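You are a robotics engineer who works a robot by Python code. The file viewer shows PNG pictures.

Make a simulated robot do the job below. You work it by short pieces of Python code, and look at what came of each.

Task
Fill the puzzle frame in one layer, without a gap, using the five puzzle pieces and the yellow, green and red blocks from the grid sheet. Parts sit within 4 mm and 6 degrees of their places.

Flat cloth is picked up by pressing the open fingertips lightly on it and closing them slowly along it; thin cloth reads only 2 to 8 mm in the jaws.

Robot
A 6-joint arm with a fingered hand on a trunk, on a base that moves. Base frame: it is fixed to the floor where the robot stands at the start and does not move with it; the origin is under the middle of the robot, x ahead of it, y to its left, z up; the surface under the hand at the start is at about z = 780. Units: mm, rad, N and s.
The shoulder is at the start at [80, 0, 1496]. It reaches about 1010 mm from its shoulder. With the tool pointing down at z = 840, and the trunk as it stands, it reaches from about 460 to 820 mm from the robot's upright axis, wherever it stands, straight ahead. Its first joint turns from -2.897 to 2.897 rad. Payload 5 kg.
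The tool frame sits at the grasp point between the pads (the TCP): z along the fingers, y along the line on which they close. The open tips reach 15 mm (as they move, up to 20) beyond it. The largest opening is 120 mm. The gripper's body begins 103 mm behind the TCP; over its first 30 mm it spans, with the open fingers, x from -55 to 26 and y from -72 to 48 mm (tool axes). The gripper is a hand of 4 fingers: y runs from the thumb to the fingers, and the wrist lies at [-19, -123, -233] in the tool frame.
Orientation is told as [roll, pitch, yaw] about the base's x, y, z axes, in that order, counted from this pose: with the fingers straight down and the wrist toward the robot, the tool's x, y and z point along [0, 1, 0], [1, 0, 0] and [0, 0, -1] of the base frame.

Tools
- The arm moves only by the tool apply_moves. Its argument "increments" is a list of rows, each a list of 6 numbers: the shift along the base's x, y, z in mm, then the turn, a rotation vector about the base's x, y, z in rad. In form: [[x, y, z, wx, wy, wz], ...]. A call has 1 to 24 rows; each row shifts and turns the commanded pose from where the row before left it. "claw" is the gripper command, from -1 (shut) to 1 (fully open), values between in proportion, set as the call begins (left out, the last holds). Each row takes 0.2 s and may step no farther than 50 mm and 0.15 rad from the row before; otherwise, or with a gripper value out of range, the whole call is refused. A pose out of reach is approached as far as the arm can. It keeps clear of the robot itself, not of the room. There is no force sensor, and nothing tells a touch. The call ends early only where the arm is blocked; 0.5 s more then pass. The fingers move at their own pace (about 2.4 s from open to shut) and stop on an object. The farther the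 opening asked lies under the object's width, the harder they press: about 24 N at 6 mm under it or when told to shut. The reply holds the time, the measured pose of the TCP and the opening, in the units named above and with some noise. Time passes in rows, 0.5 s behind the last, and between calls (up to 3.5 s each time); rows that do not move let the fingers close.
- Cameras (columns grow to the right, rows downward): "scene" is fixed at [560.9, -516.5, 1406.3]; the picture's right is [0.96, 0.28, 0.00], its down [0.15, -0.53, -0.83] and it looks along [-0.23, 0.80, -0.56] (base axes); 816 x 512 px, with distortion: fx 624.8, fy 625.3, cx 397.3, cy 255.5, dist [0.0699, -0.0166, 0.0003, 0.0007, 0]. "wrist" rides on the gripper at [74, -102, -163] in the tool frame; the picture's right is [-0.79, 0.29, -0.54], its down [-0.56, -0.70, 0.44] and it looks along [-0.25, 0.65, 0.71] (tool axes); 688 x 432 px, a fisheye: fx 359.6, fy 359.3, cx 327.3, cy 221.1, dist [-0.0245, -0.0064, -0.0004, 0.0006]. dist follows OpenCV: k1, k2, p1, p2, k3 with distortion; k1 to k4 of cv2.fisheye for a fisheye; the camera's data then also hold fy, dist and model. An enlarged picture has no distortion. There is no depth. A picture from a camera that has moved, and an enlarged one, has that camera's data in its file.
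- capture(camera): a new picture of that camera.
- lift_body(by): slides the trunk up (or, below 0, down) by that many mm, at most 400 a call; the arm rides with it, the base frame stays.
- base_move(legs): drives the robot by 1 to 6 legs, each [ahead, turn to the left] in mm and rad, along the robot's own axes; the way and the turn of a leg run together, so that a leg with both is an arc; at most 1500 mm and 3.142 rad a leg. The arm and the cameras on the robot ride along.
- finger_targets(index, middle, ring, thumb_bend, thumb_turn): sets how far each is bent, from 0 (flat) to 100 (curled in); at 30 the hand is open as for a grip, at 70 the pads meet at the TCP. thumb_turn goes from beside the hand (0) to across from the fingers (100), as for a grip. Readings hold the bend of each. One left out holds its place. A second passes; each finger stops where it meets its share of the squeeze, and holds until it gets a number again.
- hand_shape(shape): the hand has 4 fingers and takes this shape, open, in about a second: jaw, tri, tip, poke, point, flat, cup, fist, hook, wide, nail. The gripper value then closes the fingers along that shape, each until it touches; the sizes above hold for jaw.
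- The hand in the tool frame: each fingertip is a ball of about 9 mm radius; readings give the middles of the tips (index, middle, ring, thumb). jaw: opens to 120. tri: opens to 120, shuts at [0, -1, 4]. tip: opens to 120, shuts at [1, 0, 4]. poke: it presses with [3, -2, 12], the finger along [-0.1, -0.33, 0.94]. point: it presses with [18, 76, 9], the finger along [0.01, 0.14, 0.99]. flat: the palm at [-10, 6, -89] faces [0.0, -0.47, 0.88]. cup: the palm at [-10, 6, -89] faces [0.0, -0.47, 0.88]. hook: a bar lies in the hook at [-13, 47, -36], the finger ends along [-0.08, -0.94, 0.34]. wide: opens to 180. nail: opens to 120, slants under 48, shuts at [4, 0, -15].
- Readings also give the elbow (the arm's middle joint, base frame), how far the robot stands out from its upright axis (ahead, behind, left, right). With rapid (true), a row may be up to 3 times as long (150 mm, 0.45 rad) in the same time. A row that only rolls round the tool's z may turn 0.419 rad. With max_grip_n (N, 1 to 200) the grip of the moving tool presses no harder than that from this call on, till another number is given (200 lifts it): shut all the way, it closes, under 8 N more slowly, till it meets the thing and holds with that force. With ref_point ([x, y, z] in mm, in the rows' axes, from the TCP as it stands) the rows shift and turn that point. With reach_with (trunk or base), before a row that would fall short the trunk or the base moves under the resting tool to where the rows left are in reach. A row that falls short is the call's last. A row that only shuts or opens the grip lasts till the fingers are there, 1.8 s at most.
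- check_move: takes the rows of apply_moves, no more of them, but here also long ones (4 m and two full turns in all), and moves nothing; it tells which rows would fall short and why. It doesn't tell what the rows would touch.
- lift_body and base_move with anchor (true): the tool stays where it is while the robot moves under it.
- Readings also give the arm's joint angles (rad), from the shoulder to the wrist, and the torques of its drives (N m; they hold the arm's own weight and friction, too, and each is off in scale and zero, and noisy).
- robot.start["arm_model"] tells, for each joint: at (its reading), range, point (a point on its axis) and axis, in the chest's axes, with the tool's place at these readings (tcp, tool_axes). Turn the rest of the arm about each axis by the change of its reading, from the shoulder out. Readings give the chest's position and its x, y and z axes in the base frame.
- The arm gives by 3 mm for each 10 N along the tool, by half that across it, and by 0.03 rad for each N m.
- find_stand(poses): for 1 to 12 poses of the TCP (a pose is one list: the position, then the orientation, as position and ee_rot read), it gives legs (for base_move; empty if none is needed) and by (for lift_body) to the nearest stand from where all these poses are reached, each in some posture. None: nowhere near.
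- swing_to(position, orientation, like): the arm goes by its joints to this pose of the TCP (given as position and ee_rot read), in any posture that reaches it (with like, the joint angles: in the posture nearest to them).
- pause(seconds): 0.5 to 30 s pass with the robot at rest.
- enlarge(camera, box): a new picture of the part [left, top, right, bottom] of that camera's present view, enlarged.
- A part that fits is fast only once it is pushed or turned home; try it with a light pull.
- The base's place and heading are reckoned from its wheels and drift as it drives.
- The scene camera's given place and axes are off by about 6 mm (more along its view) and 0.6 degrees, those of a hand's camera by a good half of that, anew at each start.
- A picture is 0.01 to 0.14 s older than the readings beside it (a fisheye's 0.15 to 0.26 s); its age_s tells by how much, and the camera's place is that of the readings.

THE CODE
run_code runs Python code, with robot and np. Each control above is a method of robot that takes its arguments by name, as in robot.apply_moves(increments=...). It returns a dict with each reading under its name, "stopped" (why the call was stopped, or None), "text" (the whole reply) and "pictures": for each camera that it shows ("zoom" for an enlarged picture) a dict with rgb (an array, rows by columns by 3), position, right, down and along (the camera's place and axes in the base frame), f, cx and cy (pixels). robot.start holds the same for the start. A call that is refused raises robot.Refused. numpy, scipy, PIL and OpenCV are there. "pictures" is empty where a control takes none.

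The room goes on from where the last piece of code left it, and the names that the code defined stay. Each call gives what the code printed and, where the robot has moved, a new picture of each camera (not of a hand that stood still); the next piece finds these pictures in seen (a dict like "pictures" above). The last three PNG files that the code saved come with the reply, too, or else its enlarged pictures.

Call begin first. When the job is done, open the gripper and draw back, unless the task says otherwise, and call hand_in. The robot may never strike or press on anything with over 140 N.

Request:
begin()

```text
The code runs in /workdir/runs/start0.
t: 0.0
position: [356.3, 477.2, 1041.5]
ee_rot: [-0.001, 0.0, 0.0]
width: 119.7
shape: jaw
bend: [30.0, 30.0, 30.0, 30.0, 97.0]
fingertips: [[8.0, 69.1, 4.7], [-14.3, 68.4, 5.3], [-36.0, 68.5, -0.4], [-0.2, -69.1, 2.5]]
joint angles: [-1.246, 0.346, 0.0, 1.787, -0.632, -1.838, 0.983]
joint torques: [-1.63, 16.45, -0.25, 12.63, -1.39, 0.37, 0.1]
elbow: [135.6, 165.7, 1123.0]
trunk travel left (down, up): [-775.0, 65.0]
robot x, y, heading: [1.2, 1.7, 0.003]
stands out: [448.0, 296.0, 568.0, 338.0]
chest position: [-0.8, 1.7, 1495.7]
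chest axes: [[1.0, 0.0, -0.0001], [0.0, 1.0, -0.0002], [0.0001, 0.0002, 1.0]]
at 0 s; pictures: scene, wrist
```

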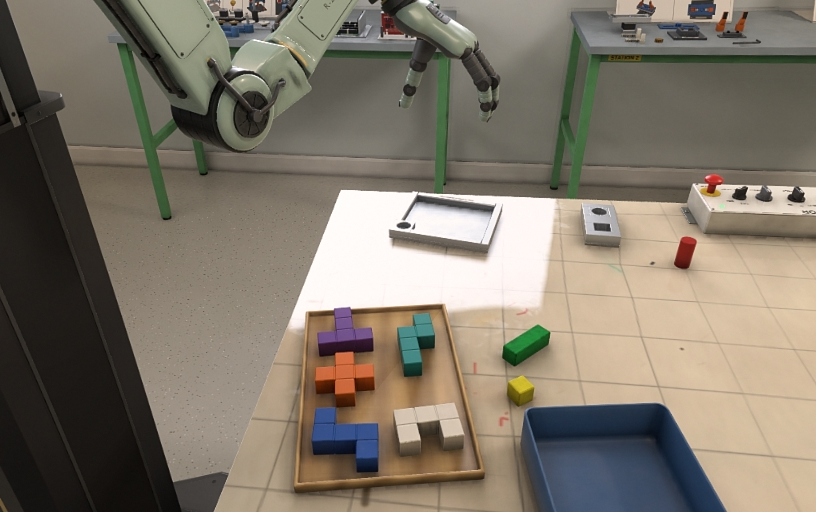

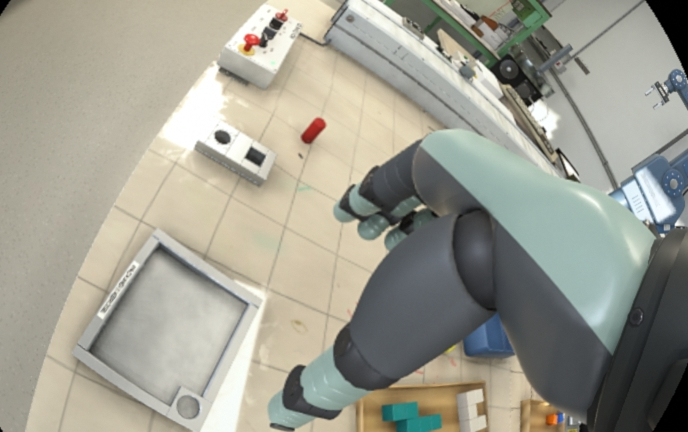

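```python
import json, os
from PIL import Image
print(robot.start.keys())
print({k:v for k,v in robot.start.items() if k not in('pictures','text')})
for k,p in robot.start['pictures'].items():
    print(k,{a:b for a,b in p.items() if a!='rgb'})
def save(p,name):
    Image.fromarray(np.asarray(p['rgb']).astype(np.uint8)).save(name)
Z={}
for n,b in dict(frame=[375,175,520,266],tray=[270,295,600,502],red=[560,185,720,285]).items():
    r=robot.enlarge(camera='scene',box=b)
    Z[n]=r['pictures']['zoom']
    print({a:b for a,b in Z[n].items() if a!='rgb'}, Z[n]['rgb'].shape)
    save(Z[n],n+'.png')
```

```text
dict_keys(['stopped', 'text', 't', 'position', 'ee_rot', 'width', 'shape', 'bend', 'fingertips', 'joint angles', 'joint torques', 'elbow', 'trunk travel left (down, up)', 'robot x, y, heading', 'stands out', 'chest position', 'chest axes', 'pictures', 'arm_model'])
{'stopped': None, 't': 0.0, 'position': [356.3, 477.2, 1041.5], 'ee_rot': [-0.001, 0.0, 0.0], 'width': 119.7, 'shape': 'jaw', 'bend': [30.0, 30.0, 30.0, 30.0, 97.0], 'fingertips': [[8.0, 69.1, 4.7], [-14.3, 68.4, 5.3], [-36.0, 68.5, -0.4], [-0.2, -69.1, 2.5]], 'joint angles': [-1.246, 0.346, 0.0, 1.787, -0.632, -1.838, 0.983], 'joint torques': [-1.63, 16.45, -0.25, 12.63, -1.39, 0.37, 0.1], 'elbow': [135.6, 165.7, 1123.0], 'trunk travel left (down, up)': [-775.0, 65.0], 'robot x, y, heading': [1.2, 1.7, 0.003], 'stands out': [448.0, 296.0, 568.0, 338.0], 'chest position': [-0.8, 1.7, 1495.7], 'chest axes': [[1.0, 0.0, -0.0001], [0.0, 1.0, -0.0002], [0.0001, 0.0002, 1.0]], 'arm_model': {'at': [-1.24686, 0.34575, 0.0, 1.78704, -0.63233, -1.83731, 0.9821], 'range': [[-2.86234, 2.86234], [-1.15192, 2.16421], [0.0, 0.0], [0.03491, 2.56563], [-2.86234, 2.86234], [-2.00713, 2.00713], [-3.00197, 3.00197]], 'point':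 [[79.9, -0.2, 105.1], [79.9, -0.2, 0.1], [93.1, 39.0, -114.8], [135.4, 165.1, -369.8], [171.3, 271.9, -344.6], [233.5, 457.3, -221.4], [275.7, 457.3, -277.3]], 'axis': [[0.0001, 0.0002, -1.0], [0.948, -0.3183, 0.0], [0.0, 0.0, 0.0], [0.948, -0.3183, 0.0], [0.2693, 0.8021, 0.533], [0.6644, -0.5554, 0.5001], [0.6016, 0.0005, -0.7988]], 'slides': [False, False, False, False, False, False, False], 'tcp': [356.4, 476.9, -454.4], 'tool_axes': [[-0.0002, 1.0, 0.0005], [1.0, 0.0002, -0.0002], [-0.0002, 0.0005, -1.0]]}}
scene {'position': array([ 560.9, -516.5, 1406.3]), 'right': array([0.9612, 0.2757, 0.    ]), 'down': array([ 0.1533, -0.5345, -0.8312]), 'along': array([-0.2291,  0.7989, -0.556 ]), 'f': 624.8, 'cx': 397.3, 'cy': 255.5, 'fy': 625.3, 'dist': array([ 0.0699, -0.0166,  0.0003,  0.0007,  0.    ]), 'model': 'radial', 'age_s': 0.12}
wrist {'position': array([ 254.8,  549.3, 1204.7]), 'right': array([ 0.288 , -0.7894,  0.5421]), 'down': array([-0.7002, -0.5598, -0.4432]), 'along': array([ 0.6533, -0.252 , -0.714 ]), 'f': 359.6, 'cx': 327.3, 'cy': 221.1, 'fy': 359.3, 'dist': array([-0.0245, -0.0064, -0.0004,  0.0006]), 'model': 'fisheye', 'age_s': 0.234}
{'position': array([ 560.9, -516.5, 1406.3]), 'right': array([0.9612, 0.2757, 0.    ]), 'down': array([ 0.1533, -0.5345, -0.8312]), 'along': array([-0.2291,  0.7989, -0.556 ]), 'f': 3508.6, 'cx': 126.9, 'cy': 451.2, 'age_s': 0.12} (510, 816, 3)
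{'position': array([ 560.9, -516.5, 1406.3]), 'right': array([0.9612, 0.2757, 0.    ]), 'down': array([ 0.1533, -0.5345, -0.8312]), 'along': array([-0.2291,  0.7989, -0.556 ]), 'f': 1554.0, 'cx': 315.7, 'cy': -96.8, 'age_s': 0.12} (510, 816, 3)
{'position': array([ 560.9, -516.5, 1406.3]), 'right': array([0.9612, 0.2757, 0.    ]), 'down': array([ 0.1533, -0.5345, -0.8312]), 'along': array([-0.2291,  0.7989, -0.556 ]), 'f': 3207.1, 'cx': -820.8, 'cy': 359.5, 'age_s': 0.12} (510, 816, 3)
at 0 s; pictures: frame.png, tray.png, red.png
```

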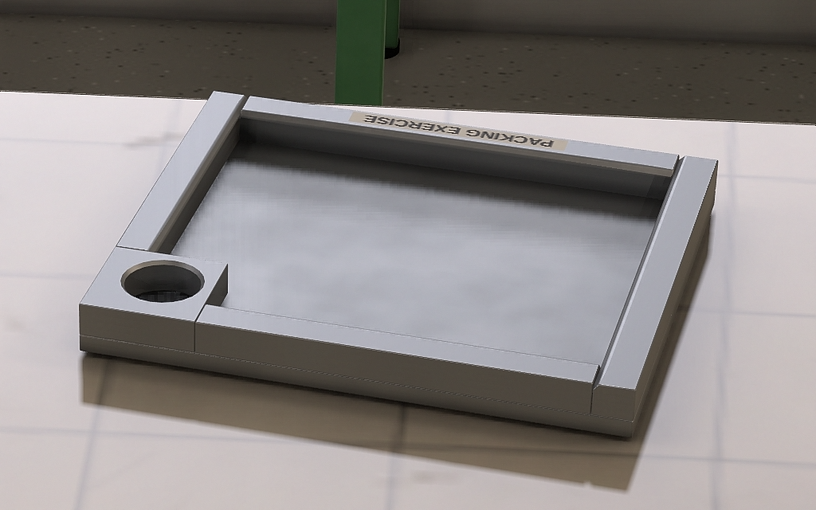

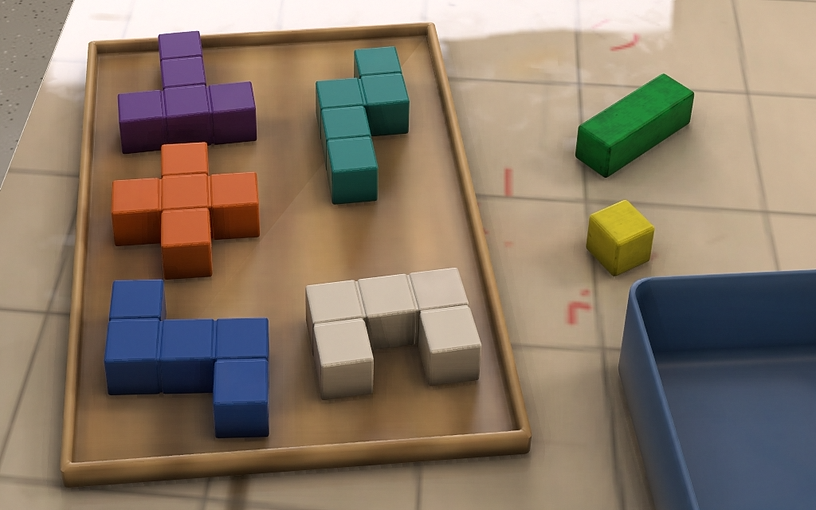

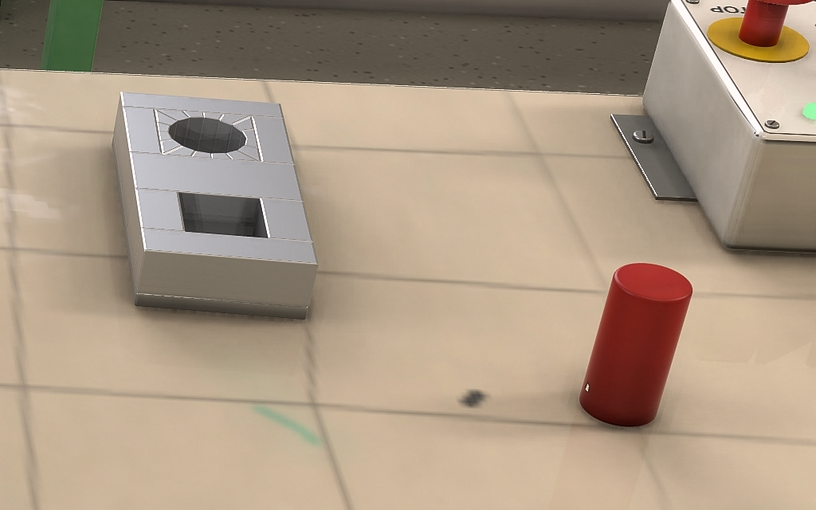

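```python
import cv2
np.set_printoptions(precision=1,suppress=True,linewidth=150)
def ray(p,u,v):
    f=p['f'];fy=p.get('fy',f)
    m=p.get('model')
    if m=='fisheye':
        K=np.array([[f,0,p['cx']],[0,fy,p['cy']],[0,0,1]])
        x,y=cv2.fisheye.undistortPoints(np.array([[[u,v]]],float),K,np.array(p['dist']))[0,0]
    elif m=='radial':
        K=np.array([[f,0,p['cx']],[0,fy,p['cy']],[0,0,1]])
        x,y=cv2.undistortPoints(np.array([[[u,v]]],float),K,np.array(p['dist']))[0,0]
    else:
        x=(u-p['cx'])/f;y=(v-p['cy'])/fy
    d=x*np.array(p['right'])+y*np.array(p['down'])+np.array(p['along'])
    return np.array(p['position'],float),d/np.linalg.norm(d)
def bp(p,u,v,z):
    o,d=ray(p,u,v);return o+d*(z-o[2])/d[2]
def proj(p,P):
    P=np.atleast_2d(np.array(P,float))-p['position']
    c=np.stack([P@p['right'],P@p['down'],P@p['along']],1)
    f=p['f'];fy=p.get('fy',f);m=p.get('model')
    K=np.array([[f,0,p['cx']],[0,fy,p['cy']],[0,0,1]])
    if m=='fisheye':
        return cv2.fisheye.projectPoints(c[None],np.zeros(3),np.zeros(3),K,np.array(p['dist']))[0][0]
    if m=='radial':
        return cv2.projectPoints(c,np.zeros(3),np.zeros(3),K,np.array(p['dist']))[0][:,0]
    return np.stack([f*c[:,0]/c[:,2]+p['cx'],fy*c[:,1]/c[:,2]+p['cy']],1)
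t=Z['tray']
for n,pts in dict(blue=[(112,281),(163,280),(268,319),(268,358),(268,398),(215,399),(106,359)],white=[(306,285),(458,268),(479,346),(318,366)],purple=[(159,34),(199,32),(118,93),(252,81),(255,110),(120,121)],green=[(578,124),(665,74),(694,92),(608,145)],yellow=[(589,217),(624,200),(654,225),(618,244)]).items():
    print(n,[bp(t,*q,808)[:2] for q in pts])
print('tray',[bp(t,*q,795)[:2] for q in [(90,42),(433,23),(530,434),(63,466)]])
f=Z['frame']
print([bp(f,*q,805)[:2] for q in [(213,92),(717,159),(637,391),(80,304),(243,110),(672,168),(598,366),(228,265),(163,280)]])
print('bottom',[bp(f,*q,780)[:2] for q in [(80,350),(632,438)]])
r=Z['red']
print(bp(r,620,402,780),bp(r,653,281,830),bp(r,614,281,830),bp(r,692,285,830))
```

```text
blue [array([310.1, -17.1]), array([334.7,  -9.3]), array([393.7, -18.9]), array([400.9, -41.9]), array([408. , -64.3]), array([384.2, -71.7]), array([326.1, -64. ])]
white [array([405.5,   7.5]), array([477.2,  40. ]), array([497.2,  -6.7]), array([425.4, -39.9])]
purple [array([261.6, 177.5]), array([284.6, 186.2]), array([258.2, 119.1]), array([330.3, 151. ]), array([339.9, 127. ]), array([268.5,  96.7])]
green [array([520.9, 166.5]), array([564.4, 224.8]), array([582.3, 213. ]), array([539.6, 153.6])]
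yellow [array([536.8,  94.7]), array([553.3, 112.6]), array([570.7,  98.3]), array([554. ,  79.4])]
tray [array([216.6, 173.2]), array([418.2, 251. ]), array([528.7, -40.3]), array([ 325.6, -116.7])]
[array([278.4, 582.1]), array([461.8, 582.6]), array([458.8, 424.9]), array([274.3, 426.9]), array([292.4, 571.8]), array([447.6, 571.8]), array([444.5, 436.1]), array([314.8, 464.6]), array([296.4, 449.2])]
bottom [array([270.9, 437.8]), array([457.5, 435.7])]
[787.1 494.9 780. ] [785.6 493.4 830. ] [773.  489.8 830. ] [797.9 494.3 830. ]
at 0 s; pictures: none, as the robot has not moved
```

```python
P={'Z':[(0,2),(0,1),(1,1),(2,1),(2,0)],'N':[(1,3),(1,2),(0,2),(0,1),(0,0)],'T':[(1,2),(1,1),(0,0),(1,0),(2,0)],'X':[(1,0),(0,1),(1,1),(2,1),(1,2)],'U':[(0,1),(1,1),(2,1),(0,0),(2,0)],'g':[(0,0),(1,0),(2,0)],'y':[(0,0)]}
def oris(c,flip):
    out={}
    for fl in ([0,1] if flip else [0]):
        cc=[(-x,y) for x,y in c] if fl else c
        for k in range(4):
            m=min(cc); key=tuple(sorted((x-m[0],y-m[1]) for x,y in cc))
            out.setdefault(key,(k,fl))
            cc=[(-y,x) for x,y in cc]
    return out
def solve(flip):
    O={k:oris(c,flip) for k,c in P.items()}
    sols=[]
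    def rec(free,left,pl):
        if not free: sols.append(dict(pl));return
        a=min(free)
        for k in left:
            for o,info in O[k].items():
                cs={(a[0]+x,a[1]+y) for x,y in o}
                if cs<=free: rec(free-cs,left-{k},pl+[(k,(cs,info))])
    rec({(x,y) for x in range(6) for y in range(5)}-{(0,0)},set(P),[])
    return sols
S=solve(True)
print(len(S))
for s in S:
    g={c:k for k,(cs,i) in s.items() for c in cs}
    print({k:i for k,(cs,i) in s.items()})
    for y in range(4,-1,-1): print(' '.join(g.get((x,y),'o') for x in range(6)))
```

```text
1
{'X': (0, 0), 'T': (3, 0), 'N': (3, 0), 'g': (0, 0), 'y': (0, 0), 'Z': (0, 0), 'U': (3, 0)}
T N N N U U
T T T N N U
T X y Z U U
X X X Z Z Z
o X g g g Z
at 0 s; pictures: none, as the robot has not moved
```

```python
import time,datetime
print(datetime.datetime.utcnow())
def fs(poses):
    r=robot.find_stand(poses=poses); return r['text']
D=np.pi/180
for nm,ps in dict(
 a=[[290,135,810,0,0,21*D],[330,520,810,0,0,-90*D]],
 b=[[290,135,810,0,0,111*D],[330,520,810,0,0,0]],
 c=[[450,0,810,0,0,21*D],[420,520,810,0,0,-90*D]],
 d=[[355,-45,810,0,0,21*D],[400,480,810,0,0,0]],
 e=[[786,493,820,0,0,0],[296,450,820,0,0,0]],
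 f=[[290,135,810,0,0,21*D],[330,520,810,0,0,-90*D],[450,0,810,0,0,21*D],[420,520,810,0,0,-90*D],[355,-45,810,0,0,21*D],[400,480,810,0,0,0]],
 g=[[290,135,810,0,0,111*D],[330,520,810,0,0,0],[450,0,810,0,0,111*D],[420,520,810,0,0,0],[355,-45,810,0,0,21*D],[400,480,810,0,0,0]],
 ).items(): print(nm,fs(ps))
r=robot.enlarge(camera='wrist',box=[50,215,290,432]);Z['wf']=r['pictures']['zoom'];save(Z['wf'],'wf.png')
print({a:b for a,b in Z['wf'].items() if a!='rgb'}, Z['wf']['rgb'].shape)
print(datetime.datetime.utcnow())
```

```text
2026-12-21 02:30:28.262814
a legs: [[0.0, -1.326], [-309.2, 0.0], [0.0, 1.326]]
by: 0.0
b legs: [[0.0, -1.571], [-150.0, 0.0], [0.0, 1.571]]
by: 0.0
c legs: [[0.0, -1.571], [-225.0, 0.0], [0.0, 1.571]]
by: 0.0
d legs: [[0.0, -1.571], [-75.0, 0.0], [0.0, 1.571]]
by: -100.0
e legs: [[0.0, 1.25], [237.2, 0.0], [0.0, -1.25]]
by: -200.0
f legs: None
by: None
g legs: [[0.0, -1.571], [-150.0, 0.0], [0.0, 1.571]]
by: 0.0
{'position': array([ 254.8,  549.3, 1204.7]), 'right': array([ 0.3, -0.8,  0.5]), 'down': array([-0.7, -0.6, -0.4]), 'along': array([ 0.7, -0.3, -0.7]), 'f': 606.5, 'cx': 751.0, 'cy': 64.6, 'age_s': 0.234} (688, 688, 3)
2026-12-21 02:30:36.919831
at 0 s; pictures: scene, wrist, wf.png
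```

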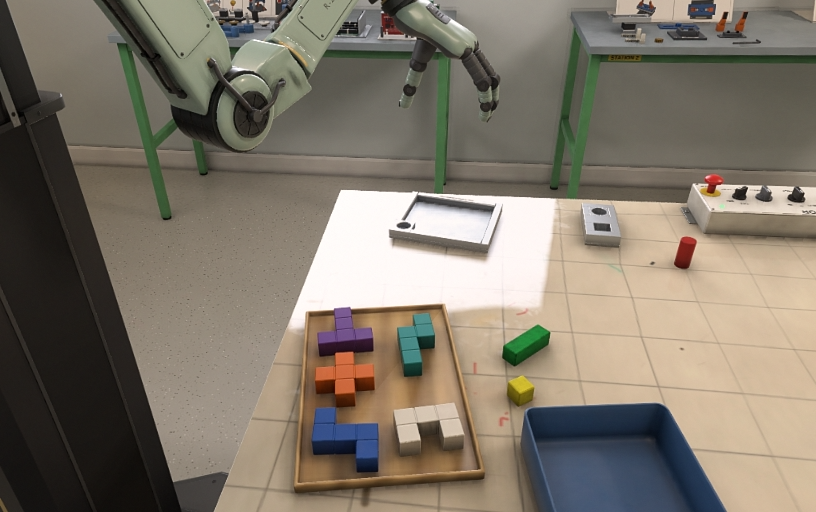

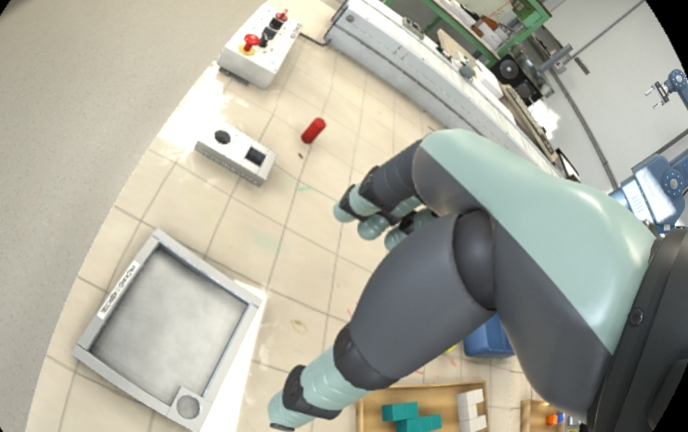

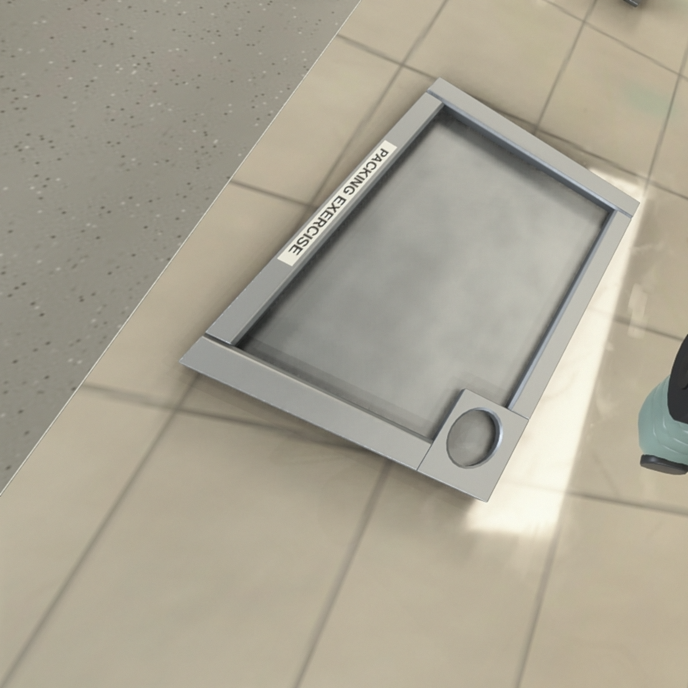

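```python
from scipy.spatial.transform import Rotation as Rot
from scipy.optimize import least_squares
AM=robot.start['arm_model']
q0=np.array(AM['at']);rng=np.array(AM['range']);pt=np.array(AM['point']);ax=np.array(AM['axis'])
R0=np.array([[0,1,0],[1,0,0],[0,0,-1.]]).T
def Rtool(rpy): return Rot.from_euler('xyz',rpy).as_matrix()@R0
def rodr(a,t):
    K=np.array([[0,-a[2],a[1]],[a[2],0,-a[0]],[-a[1],a[0],0]]);return np.eye(3)+np.sin(t)*K+(1-np.cos(t))*K@K
axn=[a/np.linalg.norm(a) if np.linalg.norm(a)>0 else a for a in ax]
def fk(q,full=False):
    R=np.eye(3);t=np.zeros(3);pts=[];axs=[]
    for i in range(7):
        pts.append(R@pt[i]+t);axs.append(R@axn[i])
        if i==2: continue
        Ri=rodr(axn[i],q[i]-q0[i]); t=R@(pt[i]-Ri@pt[i])+t; R=R@Ri
    p=R@np.array(AM['tcp'])+t;RR=R@np.array(AM['tool_axes']).T
    return (p,RR,np.array(pts),np.array(axs)) if full else (p,RR)
J6=[0,1,3,4,5,6]
def ik(p,R,qi,it=60):
    q=np.array(qi,float)
    for _ in range(it):
        pp,RR,pts,axs=fk(q,True)
        e=np.r_[(p-pp)/300,Rot.from_matrix(R@RR.T).as_rotvec()]
        if np.linalg.norm(e)<1e-4: return q
        J=np.array([np.r_[np.cross(axs[i],pp-pts[i])/300,axs[i]] for i in J6]).T
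        dq=np.linalg.solve(J.T@J+1e-3*np.eye(6),J.T@e); dq*=min(1,0.4/np.abs(dq).max())
        q[J6]+=dq
    return None
def margin(q): return min(min(q[i]-rng[i,0],rng[i,1]-q[i]) for i in J6)
def iks(pw,yaw,chest,head=0):
    Rh=Rot.from_euler('z',head).as_matrix()
    p=Rh.T@(np.array(pw,float)-chest);R=Rh.T@Rtool([0,0,yaw])
    out=[]
    a=-np.arctan2(p[1],p[0]-80)
    for s in [(0,-1.2,0),(0,1.2,0),(1.5,-1.2,-1.5),(-1.5,-1.2,1.5),(1.5,1.2,-1.5),(-1.5,1.2,1.5),(2.8,1.2,2.8)]:
        q=ik(p,R,[a,0.3,0,1.5,*s])
        if q is None: continue
        q=(q+np.pi)%(2*np.pi)-np.pi
        if not any(np.abs(q-o).max()<0.02 for o in out): out.append(q)
    return out
np.set_printoptions(precision=2,suppress=True,linewidth=150)
for ch in [(0,0,1496),(0,0,1350),(-150,150,1400),(-150,250,1300)]:
  print('chest',ch)
  for nm,pw in dict(tray=(300,60,810),U=(450,0,810),frame=(367,505,810)).items():
    o=[]
    for yaw in range(-180,180,30):
        s=iks(pw,yaw*D,np.array(ch))
        s=[q for q in s if q[5]<0]
        o.append('%d:%.2f'%(yaw,max([margin(q) for q in s],default=-9)))
    print(nm,' '.join(o))
```

```text
chest (0, 0, 1496)
tray -180:-0.17 -150:-0.19 -120:-0.12 -90:0.05 -60:0.31 -30:0.58 0:0.49 30:0.54 60:0.63 90:0.32 120:0.08 150:-0.08
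U -180:-0.10 -150:-0.08 -120:0.03 -90:0.25 -60:0.57 -30:0.74 0:0.72 30:0.79 60:0.56 90:0.28 120:0.08 150:-0.04
frame -180:-9.00 -150:-9.00 -120:-9.00 -90:-9.00 -60:-9.00 -30:0.55 0:0.75 30:1.02 60:1.15 90:1.02 120:0.80 150:-9.00
chest (0, 0, 1350)
tray -180:-0.59 -150:-0.62 -120:-0.52 -90:-0.32 -60:-0.04 -30:0.14 0:0.09 30:0.11 60:0.20 90:-0.03 120:-0.27 150:-0.47
U -180:-0.53 -150:-0.49 -120:-0.33 -90:-0.09 -60:0.22 -30:0.33 0:0.31 30:0.39 60:0.21 90:-0.06 120:-0.28 150:-0.45
frame -180:0.13 -150:-9.00 -120:-9.00 -90:0.06 -60:-0.00 -30:0.15 0:0.39 30:0.62 60:0.73 90:0.63 120:0.43 150:0.23
chest (-150, 150, 1400)
tray -180:-0.37 -150:-0.29 -120:-0.11 -90:0.17 -60:0.51 -30:0.46 0:0.48 30:0.50 60:0.21 90:-0.04 120:-0.23 150:-0.35
U -180:0.07 -150:-0.00 -120:0.11 -90:0.33 -60:0.61 -30:0.82 0:0.80 30:0.59 60:0.36 90:0.18 120:0.12 150:-9.00
frame -180:-9.00 -150:-9.00 -120:-9.00 -90:0.08 -60:0.18 -30:0.40 0:0.67 30:0.84 60:0.79 90:0.58 120:0.36 150:0.23
chest (-150, 250, 1300)
tray -180:-0.57 -150:-0.41 -120:-0.18 -90:0.10 -60:0.33 -30:0.29 0:0.37 30:0.15 60:-0.10 90:-0.32 120:-0.50 150:-0.60
U -180:-0.18 -150:-0.15 -120:0.01 -90:0.24 -60:0.47 -30:0.58 0:0.52 30:0.34 60:0.14 90:-0.02 120:-0.08 150:-0.05
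frame -180:-0.34 -150:-0.42 -120:-0.40 -90:-0.28 -60:-0.06 -30:0.20 0:0.43 30:0.53 60:0.43 90:0.22 120:-0.01 150:-0.20
at 0 s; pictures: none, as the robot has not moved
```

```python
last=None
def show(r,keys=('t','position','ee_rot','width','fingertips','joint angles','robot x, y, heading','chest position','stopped')):
    print('; '.join(f'{k}: {r.get(k)}' for k in keys))
for i in range(3):
    r=robot.pause(seconds=0.5);show(r)
r=robot.hand_shape(shape='tip');print(r['text'])
def zoom(cam,box,name=None):
    p=robot.enlarge(camera=cam,box=[int(round(b)) for b in box])['pictures']['zoom']
    if name: save(p,name+'.png')
    return p
a=zoom('scene',[360,0,560,135],'h1')
r=robot.apply_moves(increments=[[0]*6]*6,claw=-0.17);print(r['text'])
a=zoom('scene',[360,0,560,135],'h2')
r=robot.apply_moves(increments=[[0]*6]*6,claw=-0.58);print(r['text']); print(r['pictures'].keys())
a=zoom('scene',[360,0,560,135],'h3')
```

```text
t: 0.5; position: [356.4, 477.3, 1041.6]; ee_rot: [-0.001, 0.0, 0.0]; width: 119.7; fingertips: [[8.0, 69.1, 4.7], [-14.3, 68.4, 5.3], [-36.0, 68.5, -0.4], [-0.2, -69.1, 2.5]]; joint angles: [-1.246, 0.346, 0.0, 1.787, -0.632, -1.838, 0.983]; robot x, y, heading: [1.2, 1.7, 0.003]; chest position: [-0.9, 1.7, 1495.7]; stopped: None
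t: 1.0; position: [356.3, 477.2, 1041.6]; ee_rot: [-0.001, 0.0, 0.0]; width: 119.7; fingertips: [[8.0, 69.1, 4.7], [-14.3, 68.4, 5.3], [-36.0, 68.5, -0.4], [-0.2, -69.1, 2.5]]; joint angles: [-1.246, 0.346, 0.0, 1.787, -0.632, -1.838, 0.983]; robot x, y, heading: [1.2, 1.7, 0.003]; chest position: [-0.9, 1.7, 1495.7]; stopped: None
t: 1.5; position: [356.3, 477.2, 1041.5]; ee_rot: [-0.001, 0.0, 0.0]; width: 119.7; fingertips: [[8.0, 69.1, 4.7], [-14.3, 68.4, 5.3], [-36.0, 68.5, -0.4], [-0.2, -69.1, 2.5]]; joint angles: [-1.246, 0.346, 0.0, 1.787, -0.632, -1.838, 0.983]; robot x, y, heading: [1.2, 1.7, 0.003]; chest position: [-0.9, 1.7, 1495.7]; stopped: None
t: 2.4
position: [356.2, 477.2, 1041.6]
ee_rot: [-0.001, 0.0, 0.0]
width: 112.4
shape: tip
bend: [31.0, 92.0, 93.0, 30.0, 97.0]
fingertips: [[1.7, 67.9, 3.2], [-10.5, -4.0, -54.0], [-33.1, -6.4, -60.5], [-0.3, -69.3, 2.2]]
joint angles: [-1.248, 0.346, 0.0, 1.787, -0.634, -1.838, 0.983]
joint torques: [-1.02, 16.92, -0.19, 13.21, -1.25, 0.4, 0.06]
elbow: [136.6, 164.9, 1124.5]
trunk travel left (down, up): [-775.0, 65.0]
robot x, y, heading: [1.2, 1.7, 0.003]
stands out: [435.0, 296.0, 568.0, 338.0]
chest position: [-0.9, 1.7, 1495.7]
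chest axes: [[1.0, 0.0, 0.0], [0.0, 1.0, -0.0002], [0.0, 0.0002, 1.0]]
t: 6.4
position: [356.3, 477.2, 1041.5]
ee_rot: [-0.001, 0.0, 0.0]
width: 50.0
shape: tip
bend: [53.0, 93.0, 95.0, 53.0, 100.0]
fingertips: [[0.2, 33.1, 4.6], [-12.0, -3.8, -54.9], [-33.5, -7.9, -64.7], [0.3, -35.1, 4.1]]
joint angles: [-1.246, 0.346, 0.0, 1.787, -0.632, -1.838, 0.983]
joint torques: [-1.42, 16.74, -0.48, 12.86, -1.32, 0.35, 0.05]
elbow: [133.6, 162.9, 1127.6]
joints allow a turn about the tool's z of: [0.349, -2.618]
trunk travel left (down, up): [-775.0, 65.0]
robot x, y, heading: [1.2, 1.7, 0.003]
stands out: [419.0, 296.0, 568.0, 338.0]
chest position: [-0.9, 1.7, 1495.7]
chest axes: [[1.0, 0.0, 0.0], [0.0, 1.0, -0.0002], [0.0, 0.0002, 1.0]]
t: 8.8
position: [356.3, 477.2, 1041.5]
ee_rot: [-0.001, 0.0, 0.0]
width: 24.7
shape: tip
bend: [61.0, 93.0, 95.0, 62.0, 100.0]
fingertips: [[1.2, 21.1, 5.4], [-11.5, -4.1, -55.0], [-33.2, -8.1, -65.7], [-0.5, -23.0, 4.3]]
joint angles: [-1.246, 0.346, 0.0, 1.787, -0.632, -1.838, 0.983]
joint torques: [-1.84, 16.4, -0.79, 13.19, -1.33, 0.3, 0.09]
elbow: [133.6, 162.9, 1127.6]
joints allow a turn about the tool's z of: [0.349, -2.618]
trunk travel left (down, up): [-775.0, 65.0]
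robot x, y, heading: [1.2, 1.7, 0.003]
stands out: [410.0, 296.0, 568.0, 338.0]
chest position: [-0.9, 1.7, 1495.7]
chest axes: [[1.0, 0.0, 0.0], [0.0, 1.0, -0.0002], [0.0, 0.0002, 1.0]]
dict_keys([])
at 9 s; pictures: scene, wrist, h1.png, h2.png, h3.png
```

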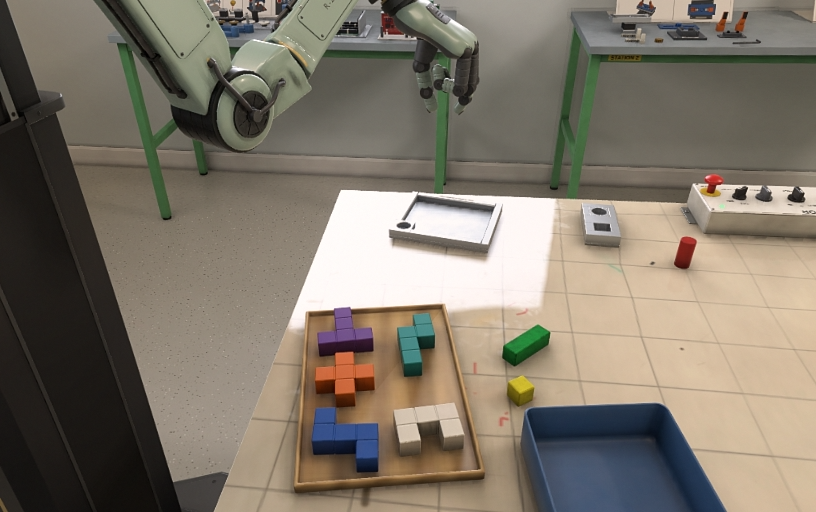

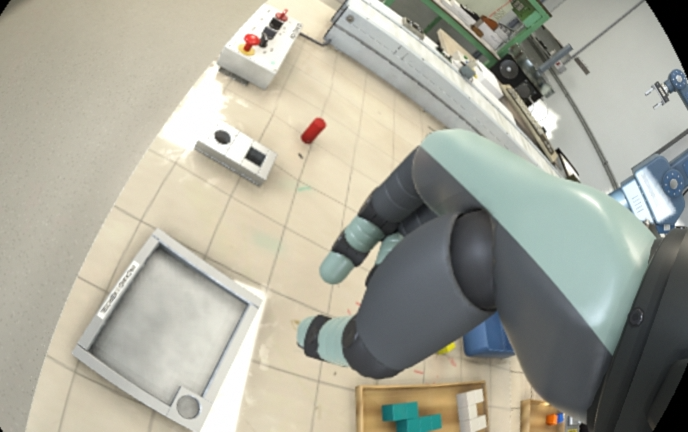

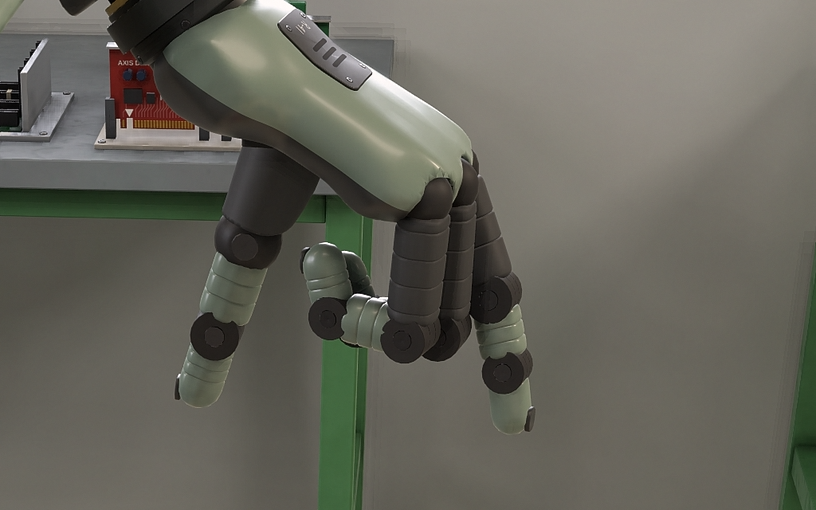

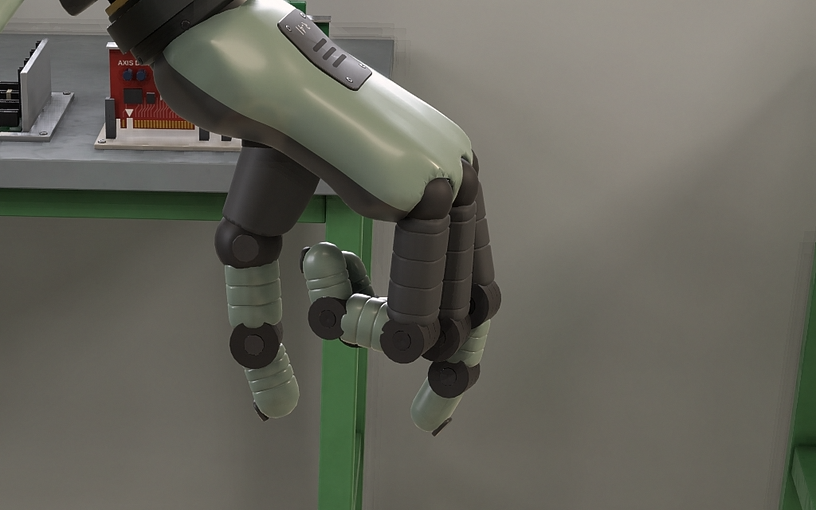

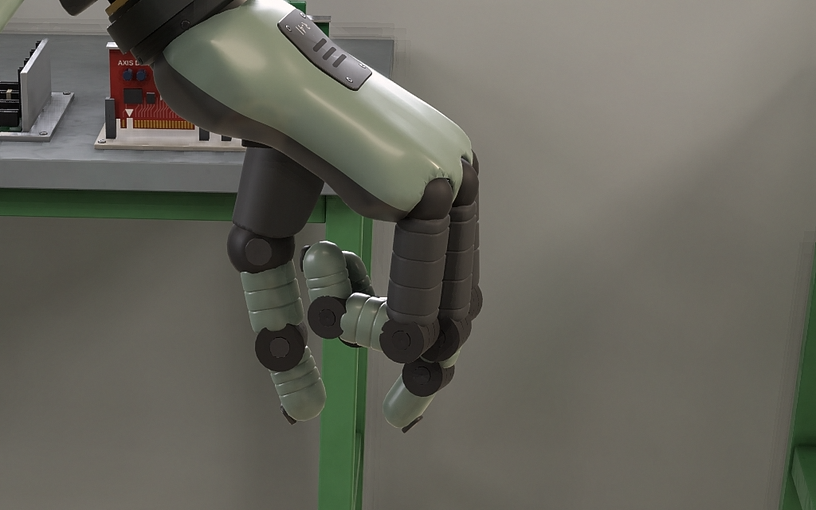

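```python
import pickle
ST={'r':r}
def cur():
    r=ST['r'];return np.array(r['position']),Rot.from_euler('xyz',r['ee_rot'])
def rows_to(p0,R0_,p1,R1,step=40,ang=0.12):
    dp=np.array(p1,float)-p0;w=(R1*R0_.inv()).as_rotvec()
    n=max(1,int(np.ceil(max(np.linalg.norm(dp)/step,np.linalg.norm(w)/ang))))
    return [list(np.r_[dp/n,w/n])]*n
def do(rows,**kw):
    for i in range(0,len(rows),24):
        r=robot.apply_moves(increments=[[float(x) for x in row] for row in rows[i:i+24]],**kw);ST['r']=r
        if r['stopped']: print('STOPPED',r['stopped']);break
    return r
def go(p,yaw=None,step=40,ang=0.12,rpy=None,quiet=False,**kw):
    p0,Rc=cur()
    R1=Rc if (yaw is None and rpy is None) else Rot.from_euler('xyz',rpy if rpy is not None else [0,0,yaw*D])
    r=do(rows_to(p0,Rc,p,R1,step,ang),**kw)
    if not quiet: print('at',r['position'],r['ee_rot'],'w',r['width'],'q',r['joint angles'],'chest z',r['chest position'][2])
    return r
def chk(p,yaw):
    p0,Rc=cur();R1=Rot.from_euler('xyz',[0,0,yaw*D])
    return robot.check_move(increments=[[float(x) for x in np.r_[np.array(p)-p0,(R1*Rc.inv()).as_rotvec()]]])['text']
def cap(cam): return robot.capture(camera=cam)['pictures'][cam]
CAM={'scene':robot.start['pictures']['scene']}
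def zoom_on(cam,pts,pad=10,name=None,base=None,minw=0):
    b=base if base is not None else (CAM['scene'] if cam=='scene' else cap('wrist'))
    uv=proj(b,pts);H,W=b['rgb'].shape[:2]
    lo=uv.min(0)-pad;hi=uv.max(0)+pad
    c=(lo+hi)/2;h=np.maximum((hi-lo)/2,minw/2);lo=c-h;hi=c+h
    box=[max(0,lo[0]),max(0,lo[1]),min(W,hi[0]),min(H,hi[1])]
    p=zoom(cam,box,name);p['cam']=cam;p['tcp']=ST['r']['position'];p['rot']=ST['r']['ee_rot']
    return p
FR=[[272,425,805],[462,425,805],[462,585,805],[272,585,805],[272,425,780],[462,425,780],[462,585,780],[272,585,780]]
V=[]
def mosaic(ps,name,n=2,sz=None):
    ims=[np.asarray(p['rgb'] if isinstance(p,dict) else p).astype(np.uint8) for p in ps]
    h=max(i.shape[0] for i in ims);w=max(i.shape[1] for i in ims)
    m=np.zeros((h*((len(ims)+n-1)//n),w*n,3),np.uint8)
    for k,i in enumerate(ims): m[(k//n)*h:(k//n)*h+i.shape[0],(k%n)*w:(k%n)*w+i.shape[1]]=i
    Image.fromarray(m).save(name+'.png')
for p,y in [((340,400,930),0),((440,440,930),55),((480,510,930),110)]:
    print(chk(p,y))
    go(p,y);robot.pause(seconds=0.5)
    V.append(zoom_on('wrist',FR,name='v%d'%len(V)))
```

```text
every row is in reach
fingertips at the last pose, as now bent (base frame): [[361.0, 401.0, 925.0], [336.0, 389.0, 985.0], [332.0, 367.0, 996.0], [317.0, 400.0, 926.0]]
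at [340.3, 400.4, 929.4] [0.0, 0.0, 0.0] w 24.7 q [-1.225, 0.075, 0.0, 1.812, -0.602, -1.625, 1.11] chest z 1495.3
every row is in reach
fingertips at the last pose, as now bent (base frame): [[451.0, 457.0, 925.0], [447.0, 430.0, 985.0], [462.0, 414.0, 996.0], [427.0, 421.0, 926.0]]
at [439.9, 439.5, 931.2] [-0.003, -0.003, 0.955] w 25.0 q [-0.822, 0.18, 0.0, 1.684, 0.084, -1.22, -0.138] chest z 1495.5
every row is in reach
fingertips at the last pose, as now bent (base frame): [[472.0, 530.0, 924.0], [492.0, 511.0, 984.0], [514.0, 515.0, 995.0], [488.0, 489.0, 925.0]]
at [480.1, 509.5, 929.6] [0.003, 0.005, 1.927] w 25.0 q [-0.716, 0.632, 0.0, 0.974, 0.609, -1.391, -1.255] chest z 1495.5
at 16 s; pictures: scene, wrist, v0.png, v1.png, v2.png
```

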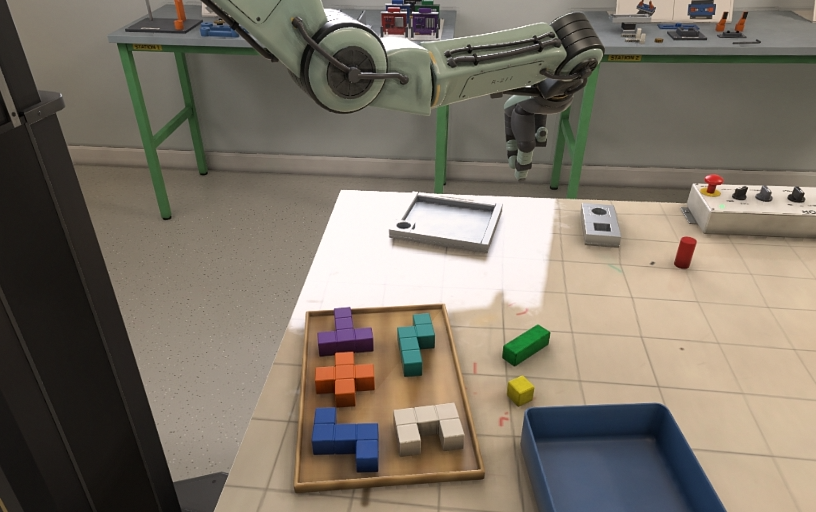

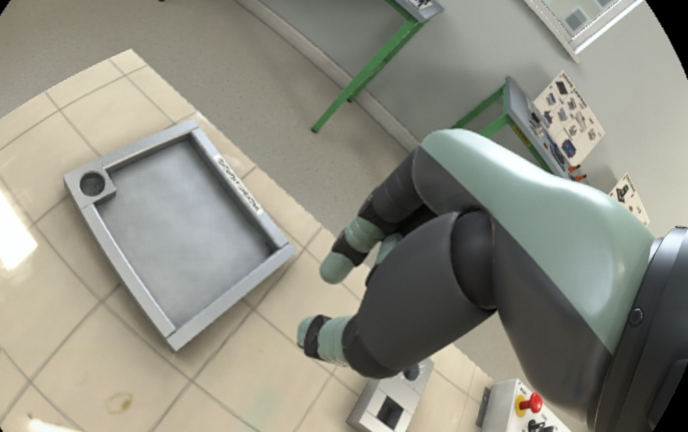

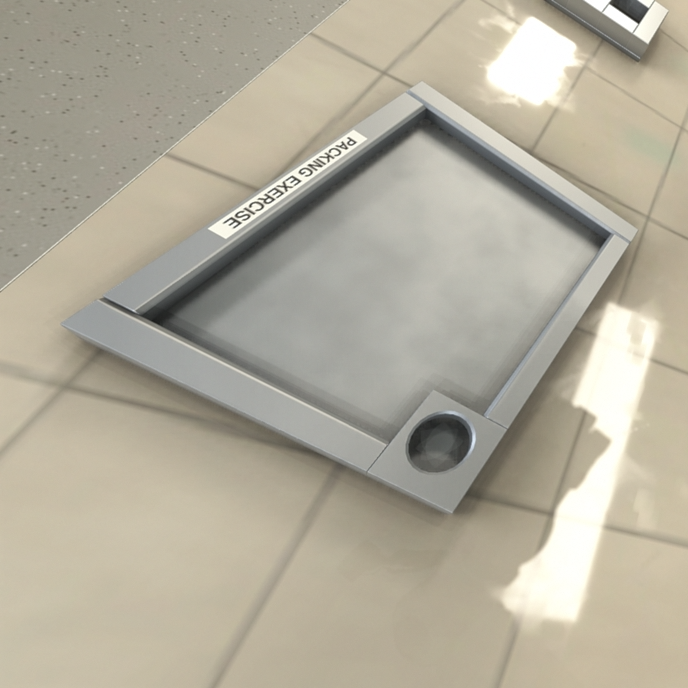

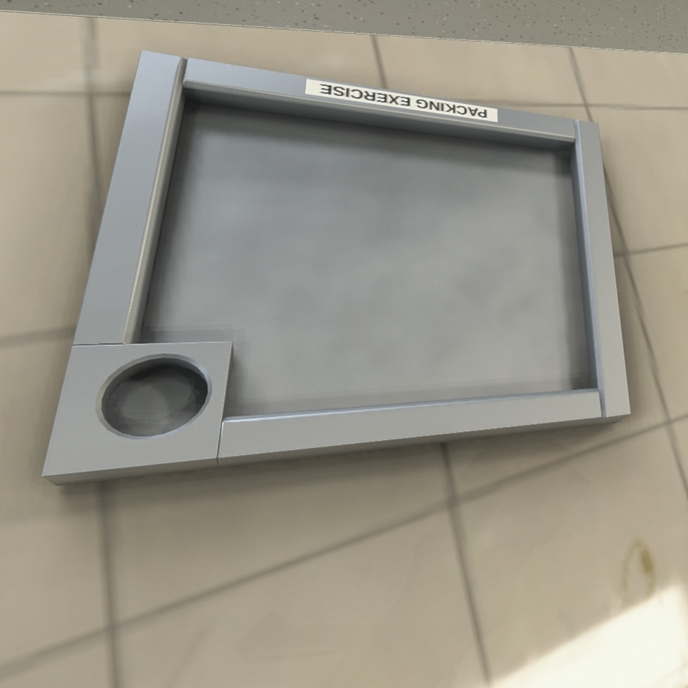

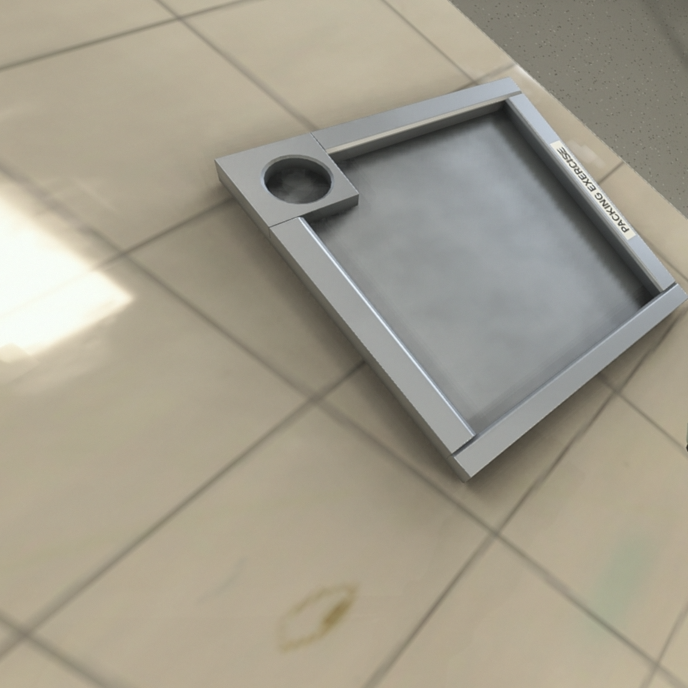

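```python
TR=[[255,190,810],[420,230,810],[500,-10,810],[330,-90,810]]
def settle(s=0.5):
    ST['r']=robot.pause(seconds=s);return ST['r']
for p,y in [((500,100,980),100),((400,-60,980),20),((330,-40,980),-50)]:
    print(chk(p,y))
    go(p,y);settle()
    V.append(zoom_on('wrist',TR,name='v%d'%len(V)))
```

```text
would fall short: row 1 (row 1: joint 5 at its end (1 is at the shoulder); short by 8.0 mm and 0.0 rad; the last pose is in reach with the trunk moved by 50.0 mm; with reach_with the robot looks for a place from which the rows are in reach)
fingertips at the last pose, as now bent (base frame): [[496.0, 121.0, 975.0], [512.0, 98.0, 1035.0], [534.0, 98.0, 1046.0], [504.0, 78.0, 976.0]]
at [499.9, 109.1, 977.1] [-0.005, -0.002, 1.746] w 25.0 q [0.019, 0.236, 0.0, 1.749, 0.712, -2.009, -1.461] chest z 1495.5
every row is in reach
fingertips at the last pose, as now bent (base frame): [[420.0, -51.0, 975.0], [401.0, -71.0, 1035.0], [404.0, -93.0, 1046.0], [379.0, -67.0, 976.0]]
at [402.0, -59.0, 981.3] [0.005, -0.002, 0.352] w 25.0 q [0.515, -0.283, 0.0, 2.323, 0.48, -1.585, -0.742] chest z 1495.5
would fall short: row 1 (row 1: the arm would meet the robot's body; short by 74.0 mm and 1.222 rad; no clear posture reaches the last pose from here; it does with the base -100.0 mm ahead and 0.0 to the left; with reach_with the robot looks for a place from which the rows are in reach)
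fingertips at the last pose, as now bent (base frame): [[344.0, -54.0, 974.0], [319.0, -42.0, 1034.0], [299.0, -53.0, 1045.0], [315.0, -21.0, 975.0]]
at [402.2, -58.9, 981.0] [0.005, 0.0, 0.353] w 25.0 q [0.511, -0.281, 0.0, 2.323, 0.478, -1.587, -0.742] chest z 1495.5
at 23 s; pictures: scene, wrist, v3.png, v4.png, v5.png
```

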